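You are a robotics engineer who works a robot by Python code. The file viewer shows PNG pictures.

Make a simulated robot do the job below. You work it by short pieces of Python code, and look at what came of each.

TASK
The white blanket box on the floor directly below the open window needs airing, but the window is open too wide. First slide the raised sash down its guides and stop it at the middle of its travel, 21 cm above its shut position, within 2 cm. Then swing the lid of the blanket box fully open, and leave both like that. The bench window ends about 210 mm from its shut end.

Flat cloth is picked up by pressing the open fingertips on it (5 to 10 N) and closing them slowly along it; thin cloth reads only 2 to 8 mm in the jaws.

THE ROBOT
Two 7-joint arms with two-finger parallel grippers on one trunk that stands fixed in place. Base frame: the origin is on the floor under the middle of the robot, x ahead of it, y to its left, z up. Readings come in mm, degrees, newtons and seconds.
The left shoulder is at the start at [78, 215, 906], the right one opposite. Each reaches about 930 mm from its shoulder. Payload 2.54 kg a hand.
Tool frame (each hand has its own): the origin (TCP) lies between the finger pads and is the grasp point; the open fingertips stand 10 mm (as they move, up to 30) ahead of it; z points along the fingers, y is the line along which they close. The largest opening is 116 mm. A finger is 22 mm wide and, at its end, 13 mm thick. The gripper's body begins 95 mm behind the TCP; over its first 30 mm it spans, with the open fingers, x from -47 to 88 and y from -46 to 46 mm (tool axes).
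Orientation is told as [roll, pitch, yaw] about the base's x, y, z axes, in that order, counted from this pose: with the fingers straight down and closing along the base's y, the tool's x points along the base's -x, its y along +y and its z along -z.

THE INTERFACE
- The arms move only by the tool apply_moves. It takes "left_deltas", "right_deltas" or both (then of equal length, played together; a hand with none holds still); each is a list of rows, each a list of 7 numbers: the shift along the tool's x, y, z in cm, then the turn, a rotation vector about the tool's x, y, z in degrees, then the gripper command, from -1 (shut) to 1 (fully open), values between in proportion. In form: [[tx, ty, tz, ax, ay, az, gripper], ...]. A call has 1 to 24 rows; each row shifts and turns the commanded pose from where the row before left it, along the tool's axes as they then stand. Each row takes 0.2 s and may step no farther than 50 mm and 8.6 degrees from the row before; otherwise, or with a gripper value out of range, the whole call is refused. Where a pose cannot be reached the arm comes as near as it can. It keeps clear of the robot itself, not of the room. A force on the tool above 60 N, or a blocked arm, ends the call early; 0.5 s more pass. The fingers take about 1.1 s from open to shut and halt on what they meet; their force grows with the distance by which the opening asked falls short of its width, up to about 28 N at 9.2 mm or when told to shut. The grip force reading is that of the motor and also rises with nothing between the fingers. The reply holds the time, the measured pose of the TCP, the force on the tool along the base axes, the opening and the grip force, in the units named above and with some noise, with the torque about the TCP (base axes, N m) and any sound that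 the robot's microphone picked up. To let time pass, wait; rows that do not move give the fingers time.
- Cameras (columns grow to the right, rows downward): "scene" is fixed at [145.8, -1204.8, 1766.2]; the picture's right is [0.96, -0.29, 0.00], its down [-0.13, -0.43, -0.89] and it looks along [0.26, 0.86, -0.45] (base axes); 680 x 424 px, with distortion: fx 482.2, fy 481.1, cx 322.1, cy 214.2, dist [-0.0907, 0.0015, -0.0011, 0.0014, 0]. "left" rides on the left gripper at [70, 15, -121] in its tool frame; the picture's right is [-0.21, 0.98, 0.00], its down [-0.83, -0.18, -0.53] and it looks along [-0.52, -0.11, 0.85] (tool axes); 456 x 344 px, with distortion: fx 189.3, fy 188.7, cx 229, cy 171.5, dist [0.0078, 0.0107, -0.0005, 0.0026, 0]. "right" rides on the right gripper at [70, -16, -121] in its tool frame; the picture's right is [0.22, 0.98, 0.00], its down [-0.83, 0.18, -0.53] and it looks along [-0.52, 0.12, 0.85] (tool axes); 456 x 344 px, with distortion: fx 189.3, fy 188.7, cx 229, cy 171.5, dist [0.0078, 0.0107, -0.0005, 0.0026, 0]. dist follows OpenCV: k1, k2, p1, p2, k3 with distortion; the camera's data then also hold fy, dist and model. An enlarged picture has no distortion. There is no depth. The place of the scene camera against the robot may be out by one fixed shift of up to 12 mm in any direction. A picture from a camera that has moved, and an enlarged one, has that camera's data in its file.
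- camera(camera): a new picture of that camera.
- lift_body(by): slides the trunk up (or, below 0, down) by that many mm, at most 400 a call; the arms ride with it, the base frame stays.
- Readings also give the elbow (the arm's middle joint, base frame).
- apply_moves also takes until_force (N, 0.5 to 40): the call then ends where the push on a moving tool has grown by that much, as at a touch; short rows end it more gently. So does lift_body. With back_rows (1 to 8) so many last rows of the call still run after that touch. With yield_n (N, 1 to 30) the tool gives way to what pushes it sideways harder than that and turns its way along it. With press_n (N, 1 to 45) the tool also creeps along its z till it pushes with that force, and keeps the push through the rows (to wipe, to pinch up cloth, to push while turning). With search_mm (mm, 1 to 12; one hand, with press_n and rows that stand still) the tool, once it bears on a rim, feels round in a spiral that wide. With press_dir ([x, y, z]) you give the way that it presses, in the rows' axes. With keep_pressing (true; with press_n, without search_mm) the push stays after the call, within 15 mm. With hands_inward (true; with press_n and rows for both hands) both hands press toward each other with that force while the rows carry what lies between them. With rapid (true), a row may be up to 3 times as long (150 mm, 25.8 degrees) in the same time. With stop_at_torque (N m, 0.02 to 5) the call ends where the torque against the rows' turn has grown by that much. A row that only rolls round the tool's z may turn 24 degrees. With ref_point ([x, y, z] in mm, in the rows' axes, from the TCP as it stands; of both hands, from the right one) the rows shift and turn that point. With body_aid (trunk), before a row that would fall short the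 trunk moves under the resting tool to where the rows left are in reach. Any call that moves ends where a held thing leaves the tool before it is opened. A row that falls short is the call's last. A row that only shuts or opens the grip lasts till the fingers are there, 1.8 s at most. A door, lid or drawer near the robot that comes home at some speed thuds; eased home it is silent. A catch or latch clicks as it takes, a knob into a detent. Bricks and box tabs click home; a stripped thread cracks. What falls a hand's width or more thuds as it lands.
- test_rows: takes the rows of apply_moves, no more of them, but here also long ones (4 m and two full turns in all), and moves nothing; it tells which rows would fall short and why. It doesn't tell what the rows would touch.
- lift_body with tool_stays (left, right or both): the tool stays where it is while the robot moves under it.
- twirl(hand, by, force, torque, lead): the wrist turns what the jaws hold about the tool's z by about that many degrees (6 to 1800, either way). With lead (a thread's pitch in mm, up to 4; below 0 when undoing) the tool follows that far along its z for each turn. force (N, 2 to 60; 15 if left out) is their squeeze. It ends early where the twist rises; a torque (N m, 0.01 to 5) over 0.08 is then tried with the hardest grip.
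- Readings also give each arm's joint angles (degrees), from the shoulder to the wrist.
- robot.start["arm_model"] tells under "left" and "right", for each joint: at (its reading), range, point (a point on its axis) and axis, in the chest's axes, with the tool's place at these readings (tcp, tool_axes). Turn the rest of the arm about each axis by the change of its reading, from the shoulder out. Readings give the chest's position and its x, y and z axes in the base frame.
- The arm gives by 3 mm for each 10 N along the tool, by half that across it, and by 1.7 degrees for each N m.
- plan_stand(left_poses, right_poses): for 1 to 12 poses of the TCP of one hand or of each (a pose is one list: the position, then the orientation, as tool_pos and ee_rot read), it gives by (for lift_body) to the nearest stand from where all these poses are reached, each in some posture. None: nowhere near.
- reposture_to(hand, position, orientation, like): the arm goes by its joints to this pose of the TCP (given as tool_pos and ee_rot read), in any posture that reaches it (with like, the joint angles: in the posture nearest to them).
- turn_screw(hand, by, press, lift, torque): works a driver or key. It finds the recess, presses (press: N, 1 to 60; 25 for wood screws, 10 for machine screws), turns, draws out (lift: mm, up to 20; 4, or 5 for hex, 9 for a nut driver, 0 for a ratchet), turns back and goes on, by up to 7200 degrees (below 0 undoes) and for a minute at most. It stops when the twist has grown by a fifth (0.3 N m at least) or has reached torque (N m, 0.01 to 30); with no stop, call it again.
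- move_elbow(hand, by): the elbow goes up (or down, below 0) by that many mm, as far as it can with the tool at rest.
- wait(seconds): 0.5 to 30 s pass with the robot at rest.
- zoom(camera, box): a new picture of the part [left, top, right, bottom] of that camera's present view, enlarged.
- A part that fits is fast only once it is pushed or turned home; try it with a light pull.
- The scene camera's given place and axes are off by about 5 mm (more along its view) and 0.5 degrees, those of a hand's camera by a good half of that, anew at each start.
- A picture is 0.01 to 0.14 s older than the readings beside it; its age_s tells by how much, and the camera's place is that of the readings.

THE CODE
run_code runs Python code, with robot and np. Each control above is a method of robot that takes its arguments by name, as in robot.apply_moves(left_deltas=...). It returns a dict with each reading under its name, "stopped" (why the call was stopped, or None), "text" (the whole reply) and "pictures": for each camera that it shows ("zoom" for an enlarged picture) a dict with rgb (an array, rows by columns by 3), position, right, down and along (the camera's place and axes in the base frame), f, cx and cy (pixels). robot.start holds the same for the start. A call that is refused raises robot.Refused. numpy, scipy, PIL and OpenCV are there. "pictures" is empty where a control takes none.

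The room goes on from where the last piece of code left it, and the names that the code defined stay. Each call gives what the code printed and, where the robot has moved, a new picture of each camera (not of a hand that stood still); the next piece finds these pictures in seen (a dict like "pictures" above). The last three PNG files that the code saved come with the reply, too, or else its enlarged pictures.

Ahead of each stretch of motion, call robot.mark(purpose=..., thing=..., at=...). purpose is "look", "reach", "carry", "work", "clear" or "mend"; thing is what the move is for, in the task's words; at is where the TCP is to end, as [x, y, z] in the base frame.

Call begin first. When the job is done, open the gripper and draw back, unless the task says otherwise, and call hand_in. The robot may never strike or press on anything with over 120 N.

Request:
begin()

```text
The code runs in /workdir/runs/start0.
time: 0.0
left_tool_pos: [466.4, 215.3, 1144.5]
left_ee_rot: [0.1, 0.0, 0.0]
left_force: [0.6, -0.1, 1.0]
left_ft_torque: [0.01, -0.05, 0.01]
left_opening: 115.9
left_gripper_force: 0.0
left_joint angles: [163.3, 20.8, -139.6, 61.7, -29.5, 115.2, -156.2]
left_elbow: [186.9, 328.6, 1223.2]
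right_tool_pos: [356.3, -215.5, 1125.0]
right_ee_rot: [0.0, 0.1, -0.2]
right_force: [0.0, 0.3, -0.4]
right_ft_torque: [-0.02, 0.02, 0.01]
right_opening: 116.0
right_gripper_force: 0.0
right_joint angles: [-4.8, 145.9, 48.1, 86.0, 151.4, -114.6, 39.4]
right_elbow: [115.3, -403.3, 1201.7]
trunk travel left (down, up): [-143.0, 146.0]
chest position: [47.6, 0.3, 905.6]
chest axes: [[1.0, 0.0, 0.0], [0.0, 1.0, 0.0], [0.0, 0.0, 1.0]]
at 0 s; pictures: scene, right, left
```

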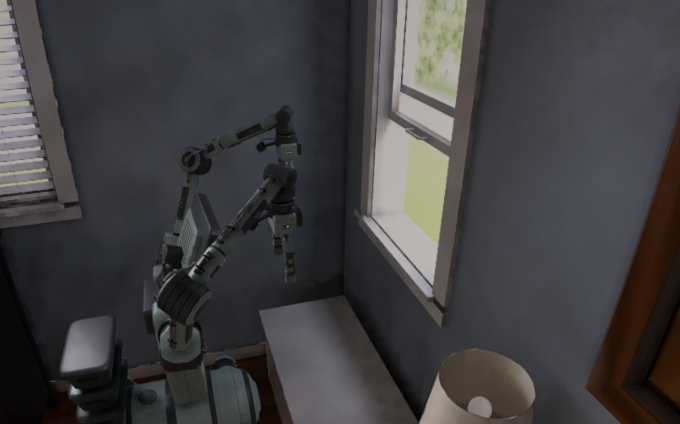

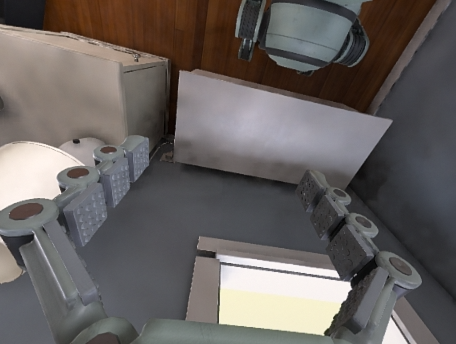

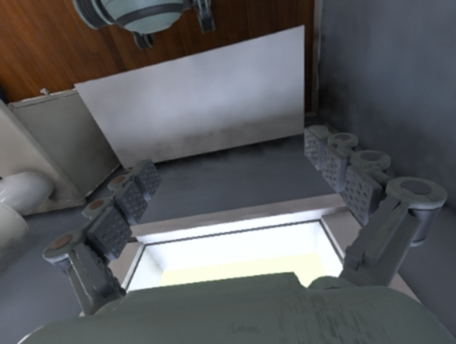

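```python
import numpy as np, cv2, json
from PIL import Image
S=robot.start
print(S.keys())
print(S['arm_model'])
for k,p in S['pictures'].items():
    print(k,{a:(b if a!='rgb' else b.shape) for a,b in p.items()})
z1=robot.zoom(camera='scene',box=[340,0,510,170])
z2=robot.zoom(camera='scene',box=[340,170,510,340])
z3=robot.zoom(camera='scene',box=[230,270,440,424])
for z in (z1,z2,z3):
    p=z['pictures']['zoom'];print({a:(b if a!='rgb' else b.shape) for a,b in p.items()})
```

```text
dict_keys(['stopped', 'text', 'time', 'left_tool_pos', 'left_ee_rot', 'left_force', 'left_ft_torque', 'left_opening', 'left_gripper_force', 'left_joint angles', 'left_elbow', 'right_tool_pos', 'right_ee_rot', 'right_force', 'right_ft_torque', 'right_opening', 'right_gripper_force', 'right_joint angles', 'right_elbow', 'trunk travel left (down, up)', 'chest position', 'chest axes', 'pictures', 'arm_model'])
{'left': {'at': [163.27, 20.79, -139.62, 61.69, -29.48, 115.16, -156.21], 'range': [[-66.0, 170.0], [-23.0, 147.0], [-147.0, 147.0], [2.0, 144.0], [-164.0, 164.0], [-115.0, 115.0], [-172.0, 172.0]], 'point': [[30.0, 150.6, 0.0], [30.0, 215.0, 0.0], [58.3, 252.3, 94.0], [140.1, 327.1, 313.4], [227.4, 299.4, 375.4], [418.9, 215.0, 473.8], [418.9, 215.0, 418.8]], 'axis': [[0.0, -1.0, 0.0], [-0.9577, 0.0, 0.2879], [-0.2691, -0.3549, -0.8953], [0.5426, 0.7121, -0.4454], [-0.8281, 0.3649, -0.4254], [0.4033, 0.9151, 0.0], [-0.0003, 0.0002, 1.0]], 'slides': [False, False, False, False, False, False, False], 'tcp': [418.9, 215.0, 238.8], 'tool_axes': [[-1.0, -0.0002, -0.0003], [-0.0002, 1.0, -0.0002], [0.0003, -0.0002, -1.0]]}, 'right': {'at': [-4.79, 145.88, 48.12, 85.97, 151.38, -114.63, 39.36], 'range': [[-66.0, 170.0], [-23.0, 147.0], [-147.0, 147.0], [2.0, 144.0], [-164.0, 164.0], [-115.0,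 115.0], [-172.0, 172.0]], 'point': [[30.0, -150.6, 0.0], [30.0, -215.0, 0.0], [37.3, -273.9, 86.6], [68.2, -399.0, 295.9], [145.1, -348.5, 357.3], [307.7, -215.4, 453.9], [307.7, -215.4, 398.9]], 'axis': [[0.0, -1.0, 0.0], [-0.9965, 0.0, 0.0835], [0.0691, -0.561, 0.825], [-0.7107, 0.5527, 0.4353], [0.7033, 0.5754, 0.4176], [0.6332, -0.774, 0.0], [0.0008, 0.0006, -1.0]], 'slides': [False, False, False, False, False, False, False], 'tcp': [307.9, -215.3, 218.9], 'tool_axes': [[-1.0, 0.0012, -0.0008], [0.0012, 1.0, 0.0006], [0.0008, 0.0006, -1.0]]}}
scene {'position': array([  145.8, -1204.8,  1766.2]), 'right': array([ 0.9567, -0.291 ,  0.    ]), 'down': array([-0.1305, -0.429 , -0.8938]), 'along': array([ 0.2601,  0.8552, -0.4484]), 'f': 482.2, 'cx': 322.1, 'cy': 214.2, 'fy': 481.1, 'dist': array([-0.0907,  0.0015, -0.0011,  0.0014,  0.    ]), 'model': 'radial', 'age_s': 0.047, 'rgb': (424, 680, 3)}
right {'position': array([ 285.9, -231.3, 1246. ]), 'right': array([-0.2129,  0.9771,  0.0015]), 'down': array([0.825 , 0.1789, 0.536 ]), 'along': array([ 0.5235,  0.1153, -0.8442]), 'f': 189.3, 'cx': 229.0, 'cy': 171.5, 'fy': 188.7, 'dist': array([ 0.0078,  0.0107, -0.0005,  0.0026,  0.    ]), 'model': 'radial', 'age_s': 0.02, 'rgb': (344, 456, 3)}
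left {'position': array([ 396.2,  229.6, 1267.7]), 'right': array([0.2152, 0.9765, 0.0012]), 'down': array([ 0.8254, -0.1825,  0.5343]), 'along': array([ 0.5221, -0.114 , -0.8453]), 'f': 189.3, 'cx': 229.0, 'cy': 171.5, 'fy': 188.7, 'dist': array([ 0.0078,  0.0107, -0.0005,  0.0026,  0.    ]), 'model': 'radial', 'age_s': 0.047, 'rgb': (344, 456, 3)}
{'position': array([  145.8, -1204.8,  1766.2]), 'right': array([ 0.9567, -0.291 ,  0.    ]), 'down': array([-0.1305, -0.429 , -0.8938]), 'along': array([ 0.2601,  0.8552, -0.4484]), 'f': 1152.6, 'cx': 86.9, 'cy': 529.2, 'age_s': 0.047, 'rgb': (423, 680, 3)}
{'position': array([  145.8, -1204.8,  1766.2]), 'right': array([ 0.9567, -0.291 ,  0.    ]), 'down': array([-0.1305, -0.429 , -0.8938]), 'along': array([ 0.2601,  0.8552, -0.4484]), 'f': 1176.3, 'cx': 84.3, 'cy': 109.1, 'age_s': 0.047, 'rgb': (423, 680, 3)}
{'position': array([  145.8, -1204.8,  1766.2]), 'right': array([ 0.9567, -0.291 ,  0.    ]), 'down': array([-0.1305, -0.429 , -0.8938]), 'along': array([ 0.2601,  0.8552, -0.4484]), 'f': 1279.3, 'cx': 305.1, 'cy': -148.8, 'age_s': 0.047, 'rgb': (423, 680, 3)}
at 0 s; pictures: 002_zoom.png, 003_zoom.png, 004_zoom.png
```

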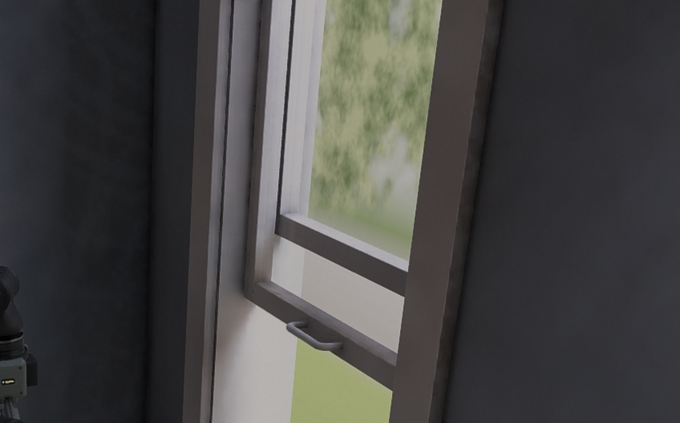

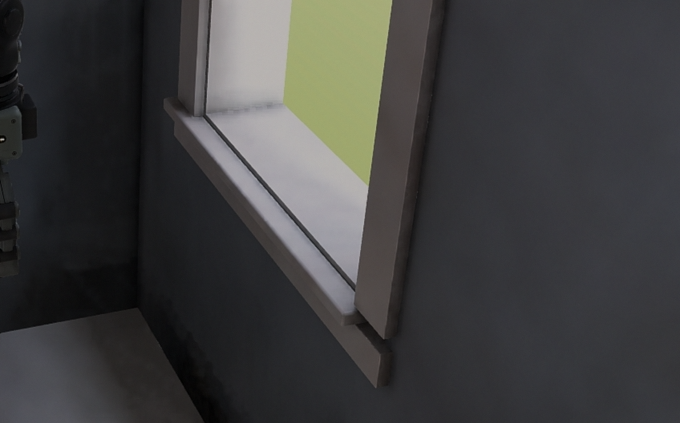

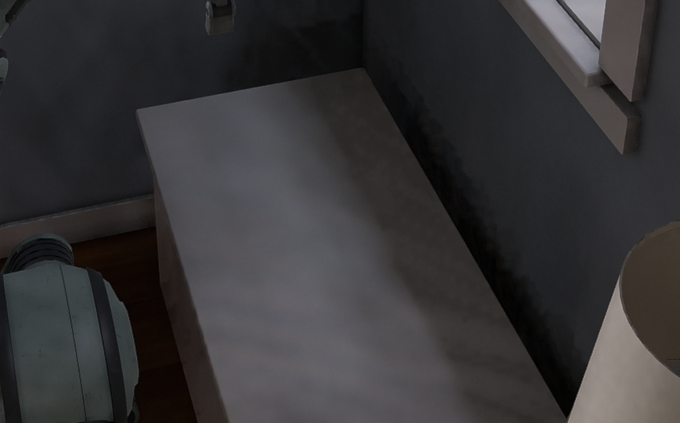

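```python
def ray(p,u,v):
    fy=p.get('fy',p['f'])
    if 'dist' in p and p['dist'] is not None:
        K=np.array([[p['f'],0,p['cx']],[0,fy,p['cy']],[0,0,1.]])
        x,y=cv2.undistortPoints(np.array([[[u,v]]],float),K,np.array(p['dist'],float))[0,0]
    else:
        x=(u-p['cx'])/p['f'];y=(v-p['cy'])/fy
    d=p['right']*x+p['down']*y+p['along']
    return np.array(p['position'],float),d/np.linalg.norm(d)
def proj(p,X):
    X=np.array(X,float)-p['position']
    c=np.array([X@p['right'],X@p['down'],X@p['along']])
    fy=p.get('fy',p['f'])
    K=np.array([[p['f'],0,p['cx']],[0,fy,p['cy']],[0,0,1.]])
    d=np.array(p.get('dist',np.zeros(5)),float)
    return cv2.projectPoints(c[None],np.zeros(3),np.zeros(3),K,d)[0][0,0]
def tri(*rs):
    A=np.zeros((3,3));b=np.zeros(3)
    for o,d in rs:
        M=np.eye(3)-np.outer(d,d);A+=M;b+=M@o
    X=np.linalg.solve(A,b)
    return X,[round(float(np.linalg.norm(np.cross(X-o,d))),1) for o,d in rs]
def onplane(r,ax,val):
    o,d=r;return o+d*(val-o[ax])/d[ax]
def Z(cam,box,name=None,g=1.0):
    p=robot.zoom(camera=cam,box=box)['pictures']['zoom']
    if name:
        Image.fromarray((255*(p['rgb']/255.)**g).astype(np.uint8)).save(name)
    return p
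zh=Z('scene',[370,100,470,162],'a.png',0.7)
zr=Z('right',[160,40,410,230],'b.png',0.8)
zl=Z('left',[60,10,330,214],'c.png',0.8)
```

```text
at 0 s; pictures: a.png, b.png, c.png
```

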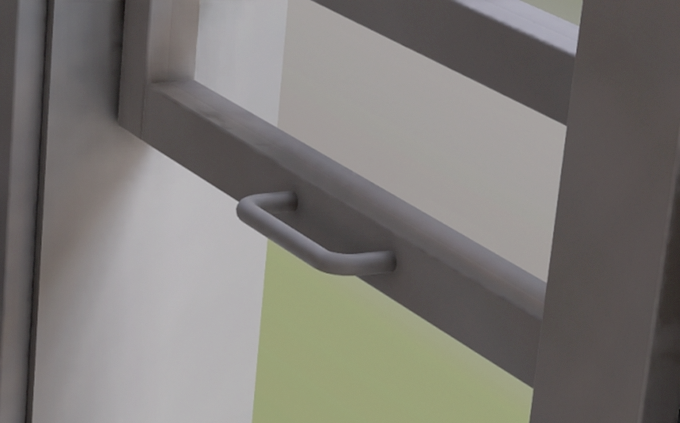

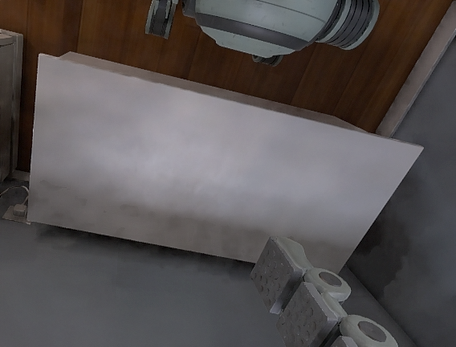

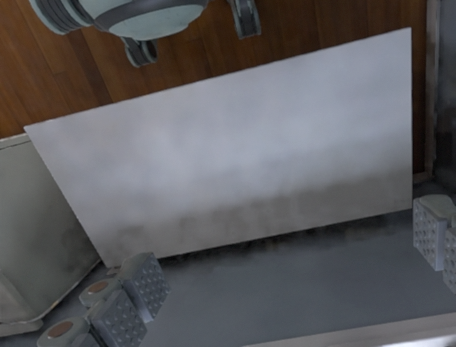

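```python
p1=z1['pictures']['zoom'];p2=z2['pictures']['zoom'];p3=z3['pictures']['zoom']
print('front left',tri(ray(p3,136.5,109.5),ray(zr,423.5,147.5),ray(zl,411,27.5)))
print('front right',tri(ray(zr,39,53.5),ray(zl,24,126.5)))
print('back right',tri(ray(zr,27,221),ray(zl,107,267)))
print('back left',tri(ray(p3,363,68),ray(zr,338,274)))
zr2=Z('right',[180,220,345,344],'b.png',1)
zl2=Z('left',[100,170,360,330],'c.png',1.3)
zs2=Z('scene',[345,195,465,335],'a.png',0.7)
```

```text
front left (array([380.07700425, 498.54019256, 441.10712358]), [7.4, 7.2, 1.1])
front right (array([ 378.56666223, -397.51796821,  440.46675987]), [4.4, 4.4])
back right (array([ 771.20848152, -394.93573201,  452.97983423]), [6.6, 6.6])
back left (array([774.7651159 , 510.10805971, 431.8088274 ]), [3.2, 3.2])
at 0 s; pictures: b.png, c.png, a.png
```

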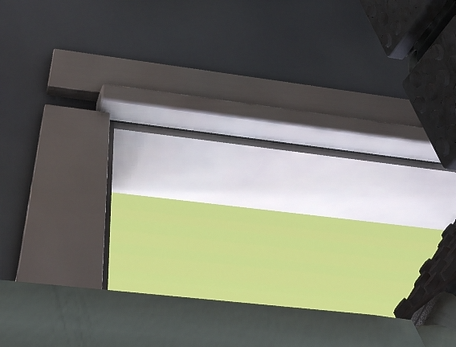

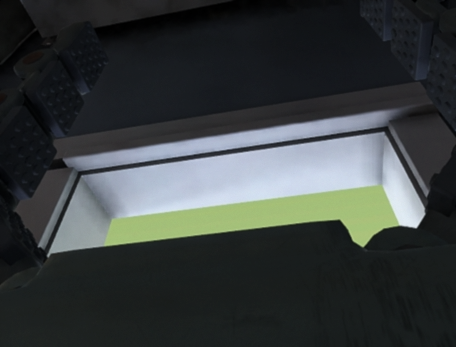

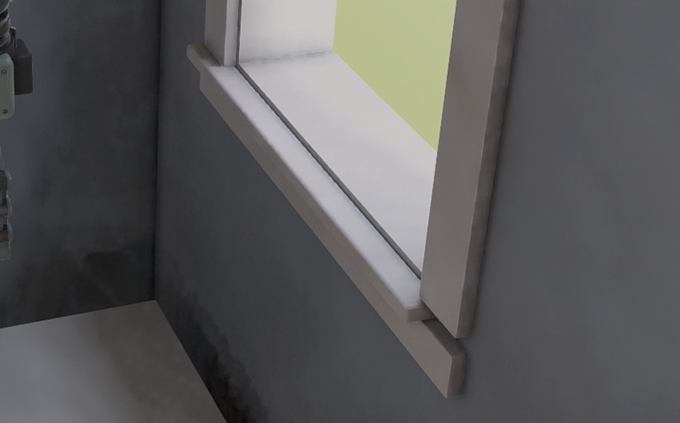

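```python
np.set_printoptions(precision=1,suppress=True)
print('gasket left',tri(ray(zs2,237,65),ray(zl2,386,129)))
print('gasket right',tri(ray(zr2,111,123),ray(zl2,79,172)))
print('outer left',tri(ray(zs2,333,51),ray(zl2,383,185)))
print('apron',tri(ray(zs2,447,397),ray(zr2,54,49)))
print('stool right top front',tri(ray(zs2,407,308),ray(zr2,101,99)))
for x in (780,800,820,840,860,880):
    print(x,'sash bl',onplane(ray(zh,118,122),0,x),'sash b2',onplane(ray(zh,533,388),0,x),'post L',onplane(ray(zh,295,201),0,x),'post R',onplane(ray(zh,392,261),0,x))
```

```text
gasket left (array([838.8, 390. , 890.4]), [2.1, 2.1])
gasket right (array([ 840.6, -138.1,  892.1]), [5.0, 5.0])
outer left (array([979.3, 387.3, 893.6]), [3.0, 3.0])
apron (array([ 823.9, -217.9,  816.3]), [5.2, 5.2])
stool right top front (array([ 801.6, -159.6,  890.2]), [5.4, 5.4])
780 sash bl [ 780.   168.7 1358.7] sash b2 [ 780.  -210.9 1356.9] post L [ 780.   -13.  1372.1] post R [ 780.   -98.5 1371.8]
800 sash bl [ 800.   212.  1345.9] sash b2 [ 800.  -179.5 1344. ] post L [ 800.    24.6 1359.7] post R [ 800.   -63.6 1359.3]
820 sash bl [ 820.   255.4 1333. ] sash b2 [ 820.  -148.2 1331.1] post L [ 820.    62.2 1347.2] post R [ 820.   -28.7 1346.9]
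840 sash bl [ 840.   298.7 1320.2] sash b2 [ 840.  -116.9 1318.2] post L [ 840.    99.8 1334.8] post R [ 840.     6.2 1334.4]
860 sash bl [ 860.   342.  1307.4] sash b2 [ 860.   -85.5 1305.3] post L [ 860.   137.3 1322.4] post R [ 860.    41.1 1322. ]
880 sash bl [ 880.   385.3 1294.5] sash b2 [ 880.   -54.2 1292.4] post L [ 880.   174.9 1309.9] post R [ 880.    76.  1309.6]
at 0 s; pictures: none, as the robot has not moved
```

```python
za=Z('scene',[245,298,305,358],'a.png',0.5)
zb=Z('scene',[245,350,325,424],'b.png',0.5)
zc=Z('right',[165,55,245,115],'c.png',0.6)
```

```text
at 0 s; pictures: a.png, b.png, c.png
```

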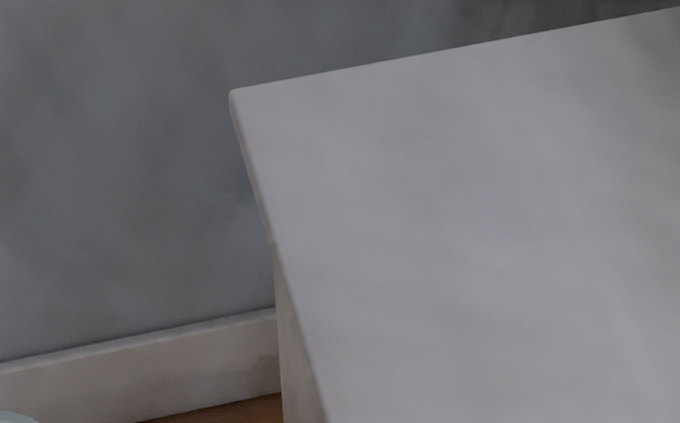

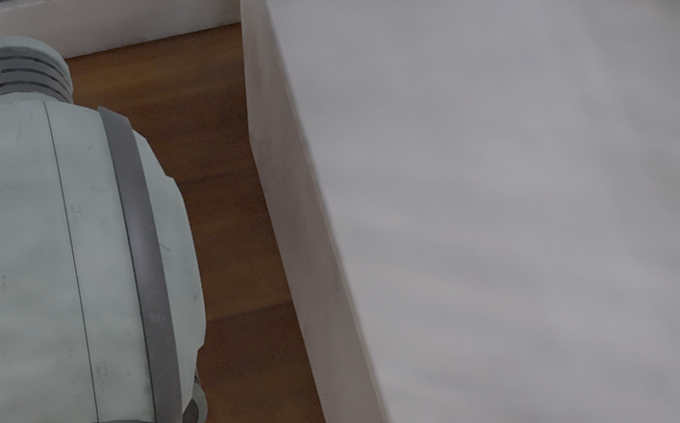

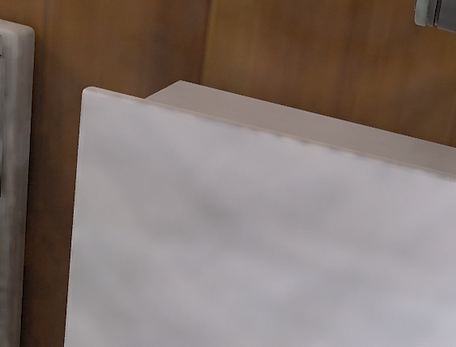

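```python
print('body front right bottom',onplane(ray(zc,181,80),2,0), onplane(ray(zc,455,149),2,0))
print('body front left bottom',onplane(ray(zb,250,140),2,0),onplane(ray(zb,326,422),2,0))
print('lid',onplane(ray(zc,84,90),2,441),onplane(ray(zc,455,181),2,441))
print('lid',onplane(ray(za,234,90),2,441),onplane(ray(za,331,422),2,441),onplane(ray(zb,390,422),2,441))
print('vertical edge', onplane(ray(za,273,250),1,500),onplane(ray(za,283,422),1,500), onplane(ray(zc,144,98),1,-398))
print('base front',[onplane(ray(zb,205,330),1,0)])
print('base front',[onplane(ray(zr,262,56),1,0)])
from scipy.spatial.transform import Rotation as Rot
R0=np.diag([-1.,1,-1])
def Rof(rpy): return Rot.from_euler('xyz',rpy,degrees=True).as_matrix()@R0
def rpyof(R): return Rot.from_matrix(R@R0.T).as_euler('xyz',degrees=True)
AM=S['arm_model']
def fk(h,q,chest=(47.6,0.3,905.6),pts=False):
    m=AM[h];R=np.eye(3);t=np.zeros(3);P=[]
    for i in range(7):
        a=np.array(m['axis'][i]);p=np.array(m['point'][i])
        P.append(R@p+t+chest)
        Ri=Rot.from_rotvec(a/np.linalg.norm(a)*np.radians(q[i]-m['at'][i])).as_matrix()
        t=t+R@(p-Ri@p);R=R@Ri
    X=R@np.array(m['tcp'])+t+chest;Rt=R@np.array(m['tool_axes']).T
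    return (X,Rt,P) if pts else (X,Rt)
print(fk('left',S['left_joint angles'],pts=True))
print(fk('left',[0,0,0,0,0,0,0],pts=True))
```

```text
body front right bottom [ 408.5 -394.4    0. ] [ 410.9 -105.8    0. ]
body front left bottom [399.1 543.7   0. ] [398.9 231.3   0. ]
lid [ 384.5 -398.5  441. ] [ 386.  -145.1  441. ]
lid [374.7 494.9 441. ] [373.7 188.1 441. ] [ 372.2 -138.4  441. ]
vertical edge [393.2 500.  302. ] [392.  500.  153.2] [ 409.5 -398.   197.8]
base front [array([283.2,   0. , 396.1])]
base front [array([288.9,   0. , 585.6])]
(array([ 466.2,  215.4, 1144.6]), array([[-1., -0.,  0.],
       [-0.,  1.,  0.],
       [-0.,  0., -1.]]), [array([ 77.6, 150.9, 905.6]), array([ 77.6, 215.3, 905.6]), array([105.8, 252.6, 999.6]), array([ 187.5,  327.5, 1219. ]), array([ 274.8,  299.7, 1281.1]), array([ 466.2,  215.3, 1379.6]), array([ 466.2,  215.3, 1324.6])])
(array([ 77.5, 215.4, -19.4]), array([[-1., -0., -0.],
       [-0.,  1.,  0.],
       [ 0.,  0., -1.]]), [array([ 77.6, 150.9, 905.6]), array([ 77.6, 215.3, 905.6]), array([ 77.6, 215.3, 800.6]), array([ 97.5, 215.4, 555.6]), array([ 77.6, 215.3, 446.8]), array([ 77.6, 215.3, 215.6]), array([ 77.6, 215.3, 160.6])])
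at 0 s; pictures: none, as the robot has not moved
```

```python
from scipy.spatial.transform import Slerp
last=S
def pose(h,r=None):
    r=r or last
    return np.array(r[h+'_tool_pos'],float),Rof(r[h+'_ee_rot'])
def gcmd(mm): return float(np.clip(mm/116*2-1,-1,1))
def rows_from(P0,Ra,path):
    rows=[];P=P0;R=Ra
    for (Pn,Rn,g) in path:
        t=R.T@(np.array(Pn)-P)/10;a=Rot.from_matrix(R.T@Rn).as_rotvec(degrees=True)
        rows.append([*map(float,t),*map(float,a),float(g)]);P=np.array(Pn);R=Rn
    return rows
def prof(n,ramp=3):
    v=np.array([min(1,(i+1)/(ramp+.5),(n-i)/(ramp+.5)) for i in range(n)]);return np.cumsum(v)/v.sum()
def bez(pts,s):
    pts=[np.array(p,float) for p in pts]
    while len(pts)>1: pts=[a+(b-a)*s for a,b in zip(pts,pts[1:])]
    return pts[0]
def seg(pts,Ra,Rb,g0,g1,n,ramp=3):
    sl=Slerp([0,1],Rot.from_matrix([Ra,Rb]))
    return [(bez(pts,s),sl(min(s,1)).as_matrix(),g0+(g1-g0)*s) for s in prof(n,ramp)]
def Rzy(z,y):
    z=np.array(z,float);z/=np.linalg.norm(z);y=np.array(y,float);y-=z*(y@z);y/=np.linalg.norm(y)
    return np.column_stack([np.cross(y,z),y,z])
def mx(rows):
    a=np.array(rows);return np.linalg.norm(a[:,:3],axis=1).max(),np.linalg.norm(a[:,3:6],axis=1).max()
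a=np.radians(12)
Rw=Rzy([np.cos(a),0,np.sin(a)],[0,0,-1])
P,R=pose('left')
bar=np.array([842,126,1310.])
pre=bar-Rw[:,2]*90
rows=rows_from(P,R,seg([P,[620,160,1200],pre],R,Rw,1,gcmd(64),20))
print(mx(rows))
print(robot.test_rows(left_deltas=rows+rows_from(pre,Rw,[(bar,Rw,0),(bar-[0,0,195],Rw,0)]))['text'])
```

```text
(np.float64(1.9610746722952053), np.float64(7.2992281486329))
left hand would fall short: row 22 (row 22: joint 3, 5 at its end (1 is at the shoulder); short by 4.0 mm and 0.0 degrees; another posture of the arm reaches the last pose; with body_aid the robot looks for a place from which the rows are in reach)
at 0 s; pictures: scene
```

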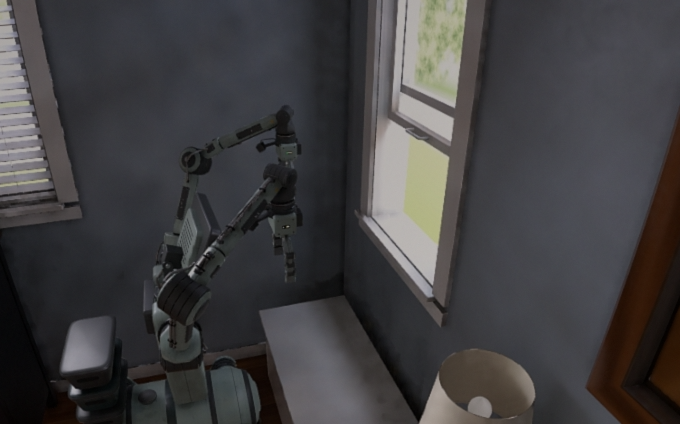

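```python
def ikstep(h,q,Pt,Rt,chest=(47.6,0.3,905.6),it=30):
    q=np.array(q,float);rg=np.array(AM[h]['range'])
    for _ in range(it):
        X,R=fk(h,q,chest)
        e=np.r_[Pt-X,Rot.from_matrix(Rt@R.T).as_rotvec()*300]
        if np.linalg.norm(e)<0.3:break
        J=np.zeros((6,7))
        for i in range(7):
            d=q.copy();d[i]+=.01;X2,R2=fk(h,d,chest);J[:,i]=np.r_[X2-X,Rot.from_matrix(R2@R.T).as_rotvec()*300]/.01
        W=np.ones(7)
        for k in range(3):
            Jw=J*W;dq=W*(Jw.T@np.linalg.solve(Jw@Jw.T+0.02*np.eye(6),e))
            bad=((q+dq>rg[:,1])&(dq>0))|((q+dq<rg[:,0])&(dq<0))
            if not bad.any():break
            W[bad]=0.02
        q=np.clip(q+dq*min(1,10/np.abs(dq).max()),rg[:,0],rg[:,1])
    return q,np.linalg.norm(e)
def sim(h,q,path,every=3,chest=(47.6,0.3,905.6)):
    for i,(Pt,Rt,g) in enumerate(path):
        q,e=ikstep(h,q,Pt,Rt,chest)
        if i%every==every-1 or i==len(path)-1: print(i,np.array(Pt),q,round(e,1),'elbow',fk(h,q,chest,True)[2][3])
    return q
for h in ('left','right'):
  P,R=pose(h)
  for pit in (12,0,-8):
    for sg in (-1,1):
        a=np.radians(pit);Rw=Rzy([np.cos(a),0,np.sin(a)],[0,0,sg]);pre=bar-Rw[:,2]*90
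        path=seg([P,[620,(P[1]+126*2)/3,1220],pre],R,Rw,1,gcmd(64),20)+[(bar,Rw,0),(bar-[0,0,100],Rw,0),(bar-[0,0,195],Rw,0),(bar-[100,0,195],Rw,0)]
        print(h,pit,sg,robot.test_rows(**{h+'_deltas':rows_from(P,R,path)})['text'])
```

```text
left 12 -1 left hand would fall short: row 23 (row 23: joint 3, 5 at its end (1 is at the shoulder); short by 4.0 mm and 0.0 degrees; another posture of the arm reaches the last pose; with body_aid the robot looks for a place from which the rows are in reach)
left 12 1 left hand would fall short: row 8, 9, 10, 11, 12, 13, 14, 15, 16, 17, 18, 19, 20, 21, 22, 23 (row 8: joint 6, 7 at its end (1 is at the shoulder); short by 4.0 mm and 2.0 degrees; another posture of the arm reaches the last pose; with body_aid the robot looks for a place from which the rows are in reach)
left 0 -1 every row is in reach
left 0 1 left hand would fall short: row 7, 8, 9, 10, 11, 12, 13, 14, 15, 16, 17, 18, 19, 20, 21, 22, 23, 24 (row 7: joint 6, 7 at its end (1 is at the shoulder); short by 6.0 mm and 2.0 degrees; another posture of the arm reaches the last pose; with body_aid the robot looks for a place from which the rows are in reach)
left -8 -1 left hand would fall short: row 21 (row 21: joint 4 at its end (1 is at the shoulder); short by 4.0 mm and 0.0 degrees; another posture of the arm reaches the last pose; with body_aid the robot looks for a place from which the rows are in reach)
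left -8 1 left hand would fall short: row 7, 8, 9, 10, 11, 12, 13, 14, 15, 16, 17, 18, 19, 20, 21, 22, 23, 24 (row 7: joint 6, 7 at its end (1 is at the shoulder); short by 20.0 mm and 6.0 degrees; another posture of the arm reaches the last pose; with body_aid the robot looks for a place from which the rows are in reach)
right 12 -1 right hand would fall short: row 2, 3, 4, 5, 6, 7, 8, 9, 10, 11, 12, 13, 14, 15, 16, 17, 18, 19, 20, 21, 22, 23, 24 (row 2: joint 2, 6 at its end (1 is at the shoulder); short by 13.0 mm and 2.0 degrees; another posture of the arm reaches the last pose; with body_aid the robot looks for a place from which the rows are in reach)
right 12 1 right hand would fall short: row 6, 7, 8, 9, 10, 11, 12, 13, 14, 15, 16, 17, 18, 19, 20, 21, 22, 23, 24 (row 6: joint 2 at its end (1 is at the shoulder); short by 19.0 mm and 3.0 degrees; another posture of the arm reaches the last pose; with body_aid the robot looks for a place from which the rows are in reach)
right 0 -1 right hand would fall short: row 2, 3, 4, 5, 6, 7, 8, 9, 10, 11, 12, 13, 14, 15, 16, 17, 18, 19, 20, 21, 22, 23, 24 (row 2: joint 2, 6 at its end (1 is at the shoulder); short by 13.0 mm and 2.0 degrees; another posture of the arm reaches the last pose; with body_aid the robot looks for a place from which the rows are in reach)
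right 0 1 right hand would fall short: row 5, 6, 7, 8, 9, 10, 11, 12, 13, 14, 15, 16, 17, 18, 19, 20, 21, 22, 23, 24 (row 5: joint 2 at its end (1 is at the shoulder); short by 17.0 mm and 3.0 degrees; another posture of the arm reaches the last pose; with body_aid the robot looks for a place from which the rows are in reach)
right -8 -1 right hand would fall short: row 2, 3, 4, 5, 6, 7, 8, 9, 10, 11, 12, 13, 14, 15, 16, 17, 18, 19, 20, 21, 22, 23, 24 (row 2: joint 2, 6 at its end (1 is at the shoulder); short by 13.0 mm and 2.0 degrees; the last pose is in reach with the trunk moved by 50.0 mm; with body_aid the robot looks for a place from which the rows are in reach)
right -8 1 right hand would fall short: row 5, 6, 7, 8, 9, 10, 11, 12, 13, 14, 15, 16, 17, 18, 19, 20, 21, 22, 23, 24 (row 5: joint 2, 6 at its end (1 is at the shoulder); short by 30.0 mm and 5.0 degrees; the last pose is in reach with the trunk moved by 50.0 mm; with body_aid the robot looks for a place from which the rows are in reach)
at 0 s; pictures: scene
```

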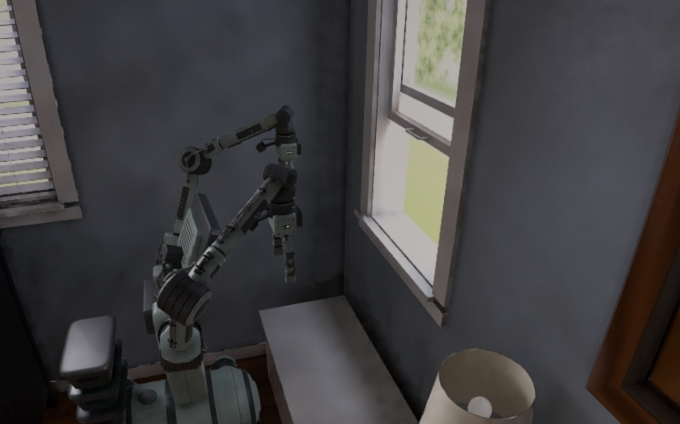

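```python
P,R=pose('left')
Rw=Rzy([1,0,0],[0,0,-1]);pre=bar-Rw[:,2]*90
path=seg([P,[620,156,1220],pre],R,Rw,1,gcmd(64),20)+seg([pre,bar],Rw,Rw,0,0,4)+seg([bar,bar-[0,0,195]],Rw,Rw,0,0,9)
q=sim('left',S['left_joint angles'],path)
def Rl(pit,sg=-1,yaw=0):
    a=np.radians(pit);return Rot.from_euler('z',yaw,degrees=True).as_matrix()@Rzy([np.cos(a),0,-np.sin(a)],np.array([np.sin(a),0,np.cos(a)])*sg)
base=seg([P,[620,156,1220],pre],R,Rw,1,gcmd(64),5,1)+[(bar,Rw,0),(bar-[0,0,195],Rw,0),(bar-[100,0,195],Rw,0)]
H=np.array([775,0,425.])
def arc(th,y,r=385): return np.array([H[0]-r*np.cos(np.radians(th)),y,H[2]+r*np.sin(np.radians(th))])
for y in (100,215,330):
  for pit in (30,45,60):
    Rr=Rl(pit)
    path=base+[([520,y,800],Rl(pit*.6),0),([370,y,520],Rr,0),([370,y,430],Rr,0)]+[(arc(t,y),Rr,0) for t in (0,15,30,45,60,75,95)]
    print(y,pit,robot.test_rows(left_deltas=rows_from(P,R,path))['text'])
```

```text
2 [ 496.4  203.9 1159.5] [ 162.7   20.9 -139.7   58.1  -27.3  108.7 -150.3] 0.0 elbow [ 190.9  327.8 1217.7]
5 [ 547.9  185.4 1186.4] [ 163.1   21.9 -140.    57.1  -25.    93.7 -139. ] 0.0 elbow [ 188.1  334.  1216.4]
8 [ 598.1  168.5 1214.2] [ 164.8   22.9 -141.6   61.2  -25.1   74.5 -126.5] 0.0 elbow [ 178.4  340.1 1217.3]
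11 [ 647.1  153.5 1242.8] [ 166.7   21.4 -145.4   66.8  -27.1   53.  -111.6] 0.0 elbow [ 169.3  332.5 1223. ]
14 [ 694.8  140.1 1272.3] [ 165.8   17.8 -146.9   70.   -41.6   33.9  -84.9] 0.1 elbow [ 176.6  312.  1227.7]
17 [ 739.   129.  1301.2] [ 161.3   11.7 -147.    67.3  -75.8   26.5  -39.2] 0.0 elbow [ 204.   275.5 1227. ]
20 [ 767.  126. 1310.] [ 156.5    8.7 -146.1   61.   -85.    27.6  -28. ] 0.0 elbow [ 231.4  257.1 1217.8]
23 [ 842.  126. 1310.] [ 139.5    3.7 -136.9   33.6  -75.5   30.4  -50.1] 0.1 elbow [ 316.1  224.2 1162.4]
26 [ 842.  126. 1258.] [ 143.5    6.7 -143.7   50.   -91.4   24.8  -26.6] 0.1 elbow [ 298.2  244.4 1176.5]
29 [ 842.  126. 1167.] [ 143.1   10.9 -144.8   67.1 -125.7   26.9    8.5] 0.0 elbow [ 298.5  270.4 1172.2]
32 [ 842.  126. 1115.] [ 140.    13.9 -142.7   73.7 -139.6   31.8   19.4] 0.3 elbow [ 310.   287.4 1158. ]
100 30 left hand would fall short: row 10, 11, 12, 13, 14 (row 10: joint 4 at its end (1 is at the shoulder); short by 317.0 mm and 12.0 degrees; another posture of the arm reaches the last pose; with body_aid the robot looks for a place from which the rows are in reach)
100 45 left hand would fall short: row 10, 11, 12, 13 (row 10: joint 4 at its end (1 is at the shoulder); short by 273.0 mm and 15.0 degrees; another posture of the arm reaches the last pose; with body_aid the robot looks for a place from which the rows are in reach)
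100 60 left hand would fall short: row 10, 11, 12, 13 (row 10: the arm would meet the robot's body; short by 33.0 mm and 3.0 degrees; another posture of the arm reaches the last pose; with body_aid the robot looks for a place from which the rows are in reach)
215 30 left hand would fall short: row 9, 10, 11, 12, 13, 14, 15 (row 9: joint 4, 5 at its end (1 is at the shoulder); short by 63.0 mm and 2.0 degrees; another posture of the arm reaches the last pose; with body_aid the robot looks for a place from which the rows are in reach)
215 45 left hand would fall short: row 9, 10, 11, 12, 13, 14, 15 (row 9: joint 4 at its end (1 is at the shoulder); short by 37.0 mm and 2.0 degrees; another posture of the arm reaches the last pose; with body_aid the robot looks for a place from which the rows are in reach)
215 60 left hand would fall short: row 10, 11, 12, 13, 14 (row 10: joint 4 at its end (1 is at the shoulder); short by 303.0 mm and 23.0 degrees; another posture of the arm reaches the last pose; with body_aid the robot looks for a place from which the rows are in reach)
330 30 left hand would fall short: row 10, 11, 12, 13, 14, 15 (row 10: joint 4, 5 at its end (1 is at the shoulder); short by 319.0 mm and 12.0 degrees; another posture of the arm reaches the last pose; with body_aid the robot looks for a place from which the rows are in reach)
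330 45 left hand would fall short: row 10, 11, 12, 13, 14 (row 10: joint 4 at its end (1 is at the shoulder); short by 284.0 mm and 16.0 degrees; another posture of the arm reaches the last pose; with body_aid the robot looks for a place from which the rows are in reach)
330 60 left hand would fall short: row 10 (row 10: joint 4 at its end (1 is at the shoulder); short by 170.0 mm and 12.0 degrees; another posture of the arm reaches the last pose; with body_aid the robot looks for a place from which the rows are in reach)
at 0 s; pictures: scene
```

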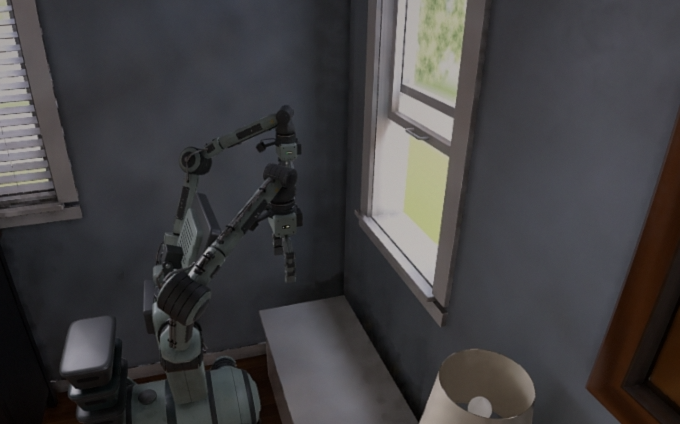

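```python
def show(r,h='left'):
    print('stopped',r['stopped']);print('\n'.join(l for l in r['text'].split('\n') if not l.startswith('right_' if h=='left' else 'left_')))
P,R=pose('left')
Rw=Rzy([1,0,0],[0,0,-1]);pre=bar-Rw[:,2]*90
robot.mark(purpose='reach',thing='handle of the raised sash',at=pre.tolist())
last=robot.apply_moves(left_deltas=rows_from(P,R,seg([P,[620,156,1220],pre],R,Rw,1,gcmd(64),20)))
show(last)
```

```text
stopped None
time: 4.5
left_tool_pos: [751.4, 126.5, 1310.3]
left_ee_rot: [-90.0, 0.1, 89.9]
left_force: [0.9, 0.4, -0.3]
left_ft_torque: [-0.02, -0.02, 0.0]
left_opening: 63.9
left_gripper_force: 0.1
left_joint angles: [148.4, 19.5, -120.5, 65.1, -107.2, 42.4, -28.2]
left_elbow: [258.9, 315.8, 1186.5]
left joints allow a turn about the tool's z of: [140.0, -210.0]
trunk travel left (down, up): [-143.0, 146.0]
chest position: [47.6, 0.3, 905.9]
chest axes: [[1.0, 0.0, -0.0001], [0.0, 1.0, -0.0001], [0.0001, 0.0001, 1.0]]
at 4 s; pictures: scene, left
```

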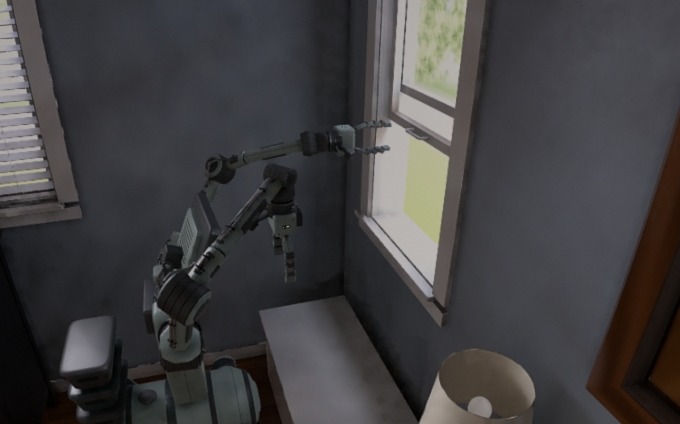

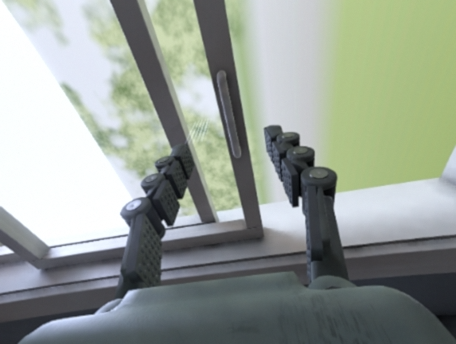

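```python
L1=seen['left']
ha=Z('left',[160,55,310,170],'a.png',0.8)
hb=Z('left',[215,190,315,265],'b.png',1)
hc=Z('left',[376,140,456,240],'c.png',1.3)
print(L1['position'])
for n,X in (('bar',bar),('postL',[880,175,1310]),('postR',[880,76,1310])): print(n,proj(ha,X))
print(proj(hb,[880,385,1294]),proj(hc,[839,390,891]),proj(hc,[979,387,893]))
```

```text
[ 629.8   58.1 1294.6]
bar [208.4 209.1]
postL [230.5 281.4]
postR [181.  55.]
[223.  228.5] [676.4 306.3] [390.5 131. ]
at 4 s; pictures: a.png, b.png, c.png
```

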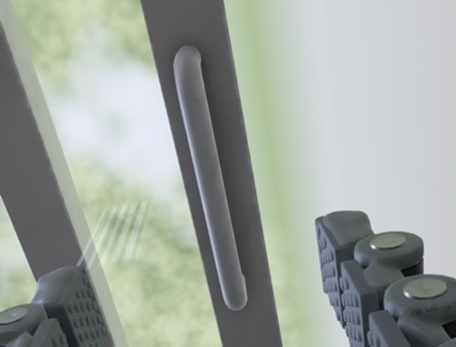

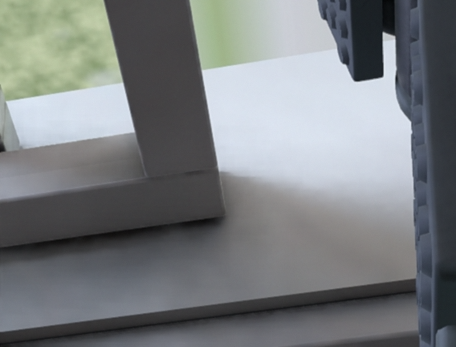

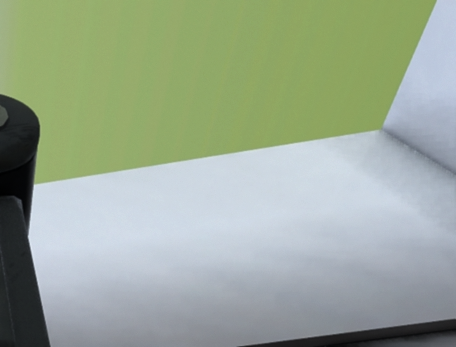

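```python
print('sash bl',tri(ray(zh,118,122),ray(hb,225,216)))
print('rail joint',tri(ray(zh,141,138),ray(hb,218,169)))
print('outer left',tri(ray(zs2,333,51),ray(zl2,383,185),ray(hc,383,129)))
print('bar L',tri(ray(zh,245,209),ray(ha,235,300)))
print('bar R',tri(ray(zh,331,264),ray(ha,187,58)))
print('post L',tri(ray(zh,294,201),ray(ha,235,279)))
for x in (835,840,845): print(x,onplane(ray(ha,235,300),0,x),onplane(ray(ha,187,58),0,x))
print('rail bottom',onplane(ray(ha,226,10),0,880),onplane(ray(ha,280,340),0,880),'top',onplane(ray(ha,142,10),0,880))
print('sash top left',onplane(ray(L1,43,268),1,385),onplane(ray(L1,50,246),0,915))
zf=Z('scene',[345,100,445,162],'a.png',0.7)
P,R=pose('left')
for d in (10,20,30): print(d,proj(zf,P+[d,0,32]),proj(zf,P+[d,0,-32]))
hd=Z('left',[0,170,240,330],'b.png',0.9)
```

```text
sash bl (array([ 879.7,  379.8, 1293.9]), [2.7, 2.7])
rail joint (array([ 878.9,  348.3, 1293.4]), [2.6, 2.6])
outer left (array([980.7, 387.6, 893.6]), [3.8, 2.3, 1.8])
bar L (array([ 851.8,  171.3, 1308.7]), [0.7, 0.7])
bar R (array([ 849.3,   76. , 1308.5]), [2.4, 2.4])
post L (array([ 880. ,  174.9, 1308.7]), [1.3, 1.3])
835 [ 835.   162.4 1307. ] [ 835.    74.  1305.6]
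840 [ 840.   164.9 1307.3] [ 840.    74.4 1305.8]
845 [ 845.   167.4 1307.7] [ 845.    74.8 1306.1]
rail bottom [ 880.    65.  1289.9] [ 880.   212.5 1291.7] top [ 880.    58.3 1320.7]
sash top left [ 890.1  385.  1809. ] [ 915.   344.4 1782.5]
10 [284.9 182.5] [276.6 315.6]
20 [304.9 180.7] [296.2 313.6]
30 [324.8 178.9] [315.8 311.6]
at 4 s; pictures: a.png, b.png
```

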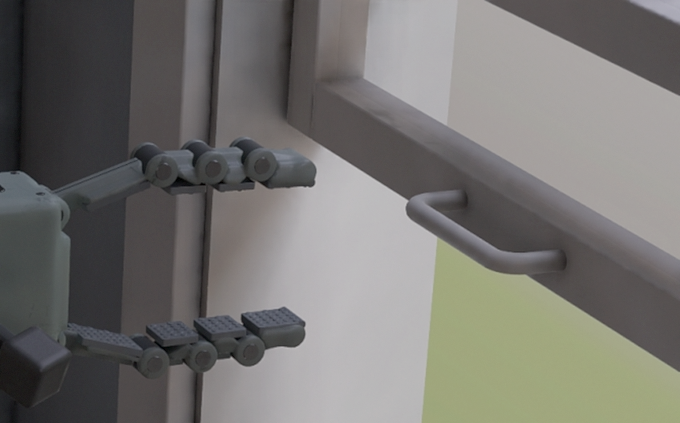

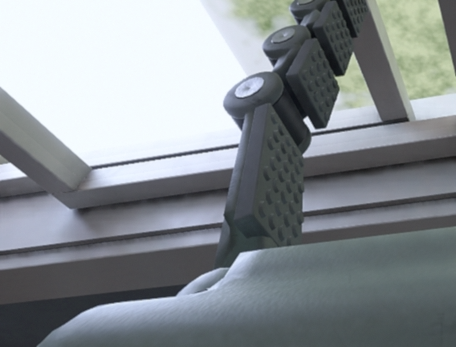

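```python
print('sash top',onplane(ray(hd,76,209),0,880),'meeting rail top/bottom',onplane(ray(hd,384,122),0,915),onplane(ray(hd,409,119),0,915))
P,R=pose('left')
G=np.array([842,124,1307.5])
robot.mark(purpose='reach',thing='handle of the raised sash',at=G.tolist())
path=seg([P,G],R,Rw,gcmd(64),gcmd(44),6,2)+[(G,Rw,-1)]
last=robot.apply_moves(left_deltas=rows_from(P,R,path))
show(last)
zf=Z('scene',[365,100,465,162],'a.png',0.7)
```

```text
sash top [ 880.   375.8 1796.1] meeting rail top/bottom [ 915.   348.6 1414.6] [ 915.   350.  1386.5]
stopped None
time: 7.0
left_tool_pos: [842.8, 122.9, 1306.9]
left_ee_rot: [-89.9, 0.0, 90.4]
left_force: [-1.1, 0.8, 0.6]
left_ft_torque: [0.02, -0.05, 0.0]
left_opening: 9.5
left_gripper_force: 27.7
left_joint angles: [134.2, 7.0, -115.1, 33.6, -98.1, 37.1, -48.4]
left_elbow: [334.3, 236.9, 1144.9]
left joints allow a turn about the tool's z of: [120.0, -220.0]
trunk travel left (down, up): [-143.0, 146.0]
chest position: [47.6, 0.4, 905.9]
chest axes: [[1.0, 0.0, 0.0], [0.0, 1.0, -0.0001], [0.0, 0.0001, 1.0]]
at 7 s; pictures: scene, left, a.png
```

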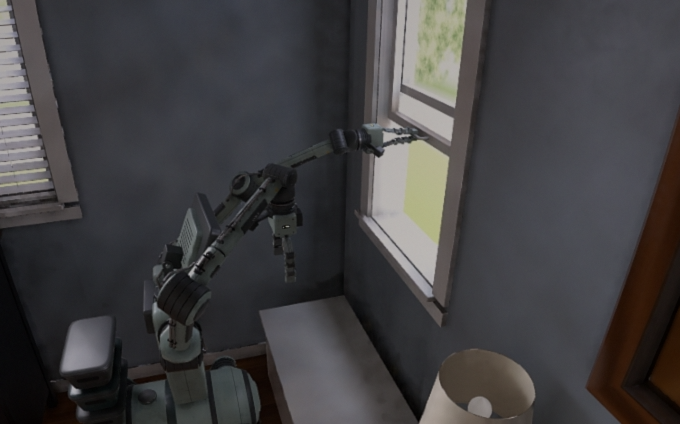

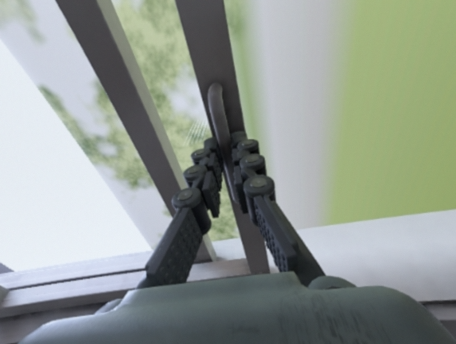

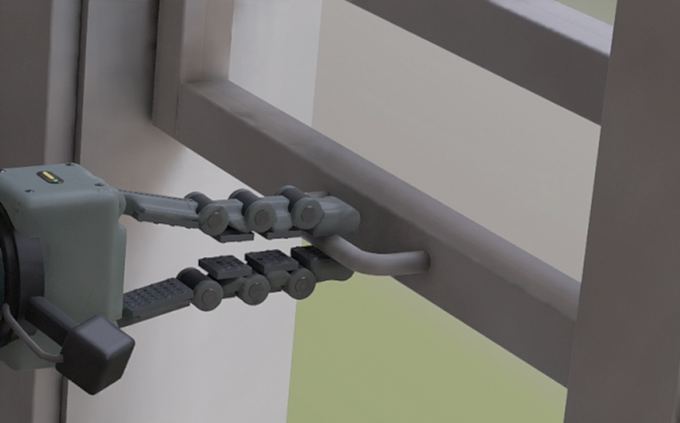

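```python
P,R=pose('left')
E=P-[0,0,191]
robot.mark(purpose='work',thing='raised sash',at=E.tolist())
last=robot.apply_moves(left_deltas=rows_from(P,R,seg([P,E],R,R,-1,-1,16,4)))
show(last)
zg=Z('scene',[360,140,460,202],'a.png',0.7)
```

```text
stopped None
time: 10.6
left_tool_pos: [844.3, 124.3, 1124.8]
left_ee_rot: [-90.8, 0.0, 90.5]
left_force: [3.4, -0.7, 8.3]
left_ft_torque: [0.02, -0.2, 0.03]
left_opening: 9.5
left_gripper_force: 27.7
left_joint angles: [130.4, 21.5, -122.2, 72.4, -142.4, 40.3, 2.0]
left_elbow: [334.1, 330.3, 1111.0]
left joints allow a turn about the tool's z of: [190.0, -210.0]
trunk travel left (down, up): [-143.0, 146.0]
chest position: [47.2, 0.1, 905.3]
chest axes: [[1.0, 0.0, 0.0006], [0.0, 1.0, 0.0003], [-0.0006, -0.0003, 1.0]]
at 11 s; pictures: scene, left, a.png
```

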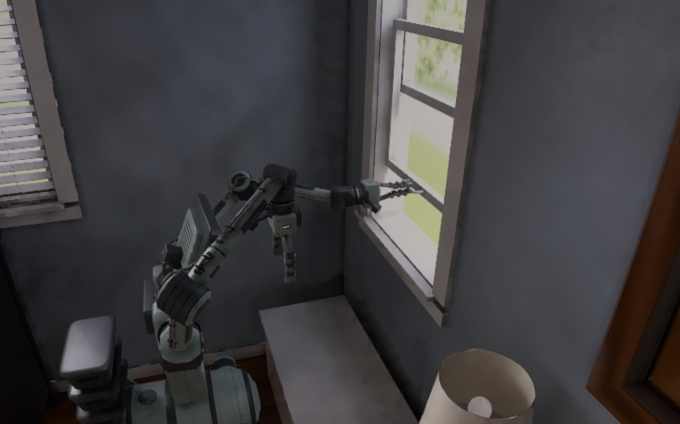

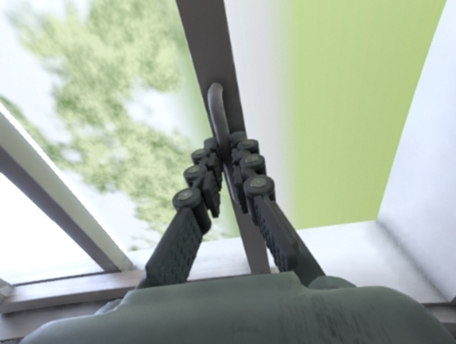

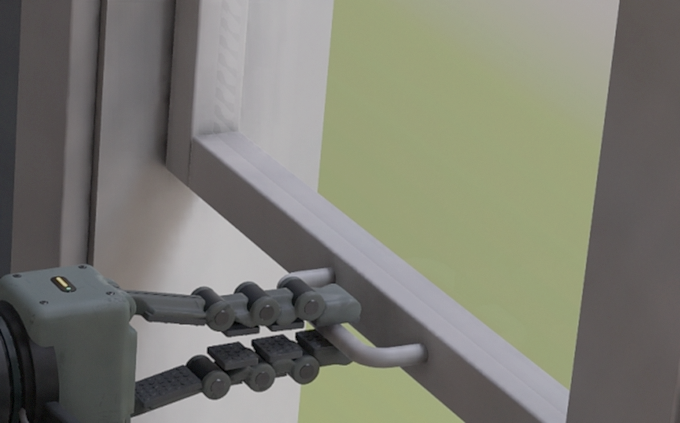

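```python
print('sash bl',onplane(ray(zg,167,166),1,385),' before',onplane(ray(zh,118,122),1,385))
print('gasket',onplane(ray(zs2,237,65),1,390),'outer',onplane(ray(zs2,333,51),1,390))
zt=Z('scene',[365,5,475,115],'a.png',0.7)
zu=Z('scene',[355,150,435,230],'b.png',0.9)
he=Z('left',[320,190,456,320],'c.png',1.3)
```

```text
sash bl [ 880.3  385.  1111.5]  before [ 879.9  385.  1294.6]
gasket [837.7 390.  888.6] outer [979.6 390.  889.2]
at 11 s; pictures: a.png, b.png, c.png
```

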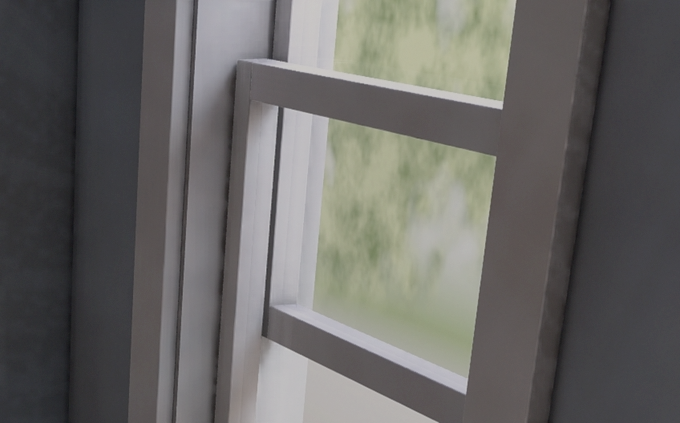

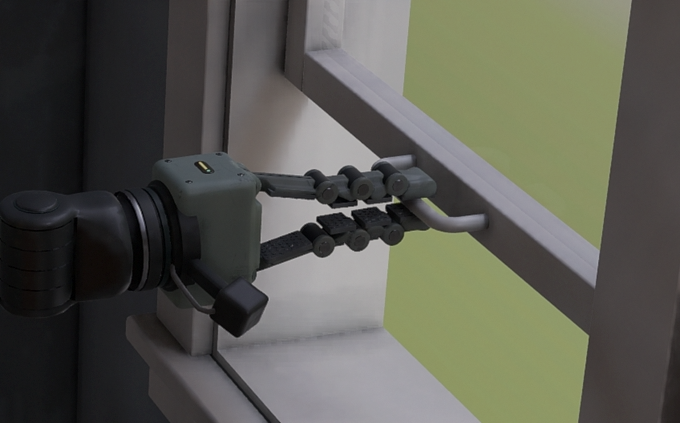

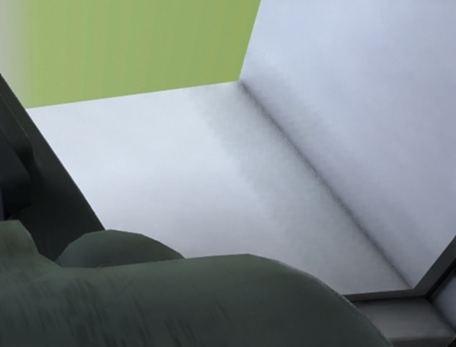

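```python
print('lower sash top',onplane(ray(zt,237,61),1,385),'rail underside',onplane(ray(zt,251,99),0,880))
print('upper sash bottom',onplane(ray(zt,262,336),0,915),onplane(ray(zt,262,336),0,920),'joint',onplane(ray(zt,267,338),1,352),onplane(ray(zt,271,307),1,352))
print('sash',onplane(ray(zu,284,73),1,387),'sill',onplane(ray(zu,216,351),1,387),onplane(ray(zu,383,327),1,387))
print('hand cam sill',tri(ray(he,239,81),ray(zl2,383,185),ray(hc,383,129),ray(zu,383,327)),tri(ray(he,415,289),ray(zu,217,350)))
```

```text
lower sash top [ 880.   385.  1636.5] rail underside [ 880.   350.3 1607.3]
upper sash bottom [ 915.   364.9 1390.9] [ 920.   375.1 1388.5] joint [ 914.1  352.  1391.8] [ 915.9  352.  1420.9]
sash [ 880.2  387.  1112.4] sill [837.9 387.  891.6] [977.5 387.  891.9]
hand cam sill (array([982.5, 387.5, 893.3]), [4.2, 1.9, 0.7, 4.9]) (array([867.1, 443.4, 858.4]), [4.1, 4.1])
at 11 s; pictures: none, as the robot has not moved
```

```python
P,R=pose('left')
E=P-[0,0,8]
robot.mark(purpose='work',thing='raised sash',at=E.tolist())
last=robot.apply_moves(left_deltas=rows_from(P,R,seg([P,E],R,R,-1,-1,2,1)))
show(last)
zg=Z('scene',[360,140,460,202],'a.png',0.7)
```

```text
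stopped None
time: 11.5
left_tool_pos: [844.3, 123.5, 1116.8]
left_ee_rot: [-90.8, 0.0, 90.5]
left_force: [4.8, 0.0, 9.1]
left_ft_torque: [-0.01, -0.18, 0.07]
left_opening: 9.5
left_gripper_force: 28.3
left_joint angles: [129.7, 21.9, -122.0, 73.3, -143.9, 40.8, 3.1]
left_elbow: [340.7, 331.1, 1111.7]
left joints allow a turn about the tool's z of: [190.0, -210.0]
trunk travel left (down, up): [-143.0, 146.0]
chest position: [47.2, 0.2, 905.3]
chest axes: [[1.0, 0.0, 0.0007], [0.0, 1.0, 0.0002], [-0.0007, -0.0002, 1.0]]
at 11 s; pictures: scene, left, a.png
```

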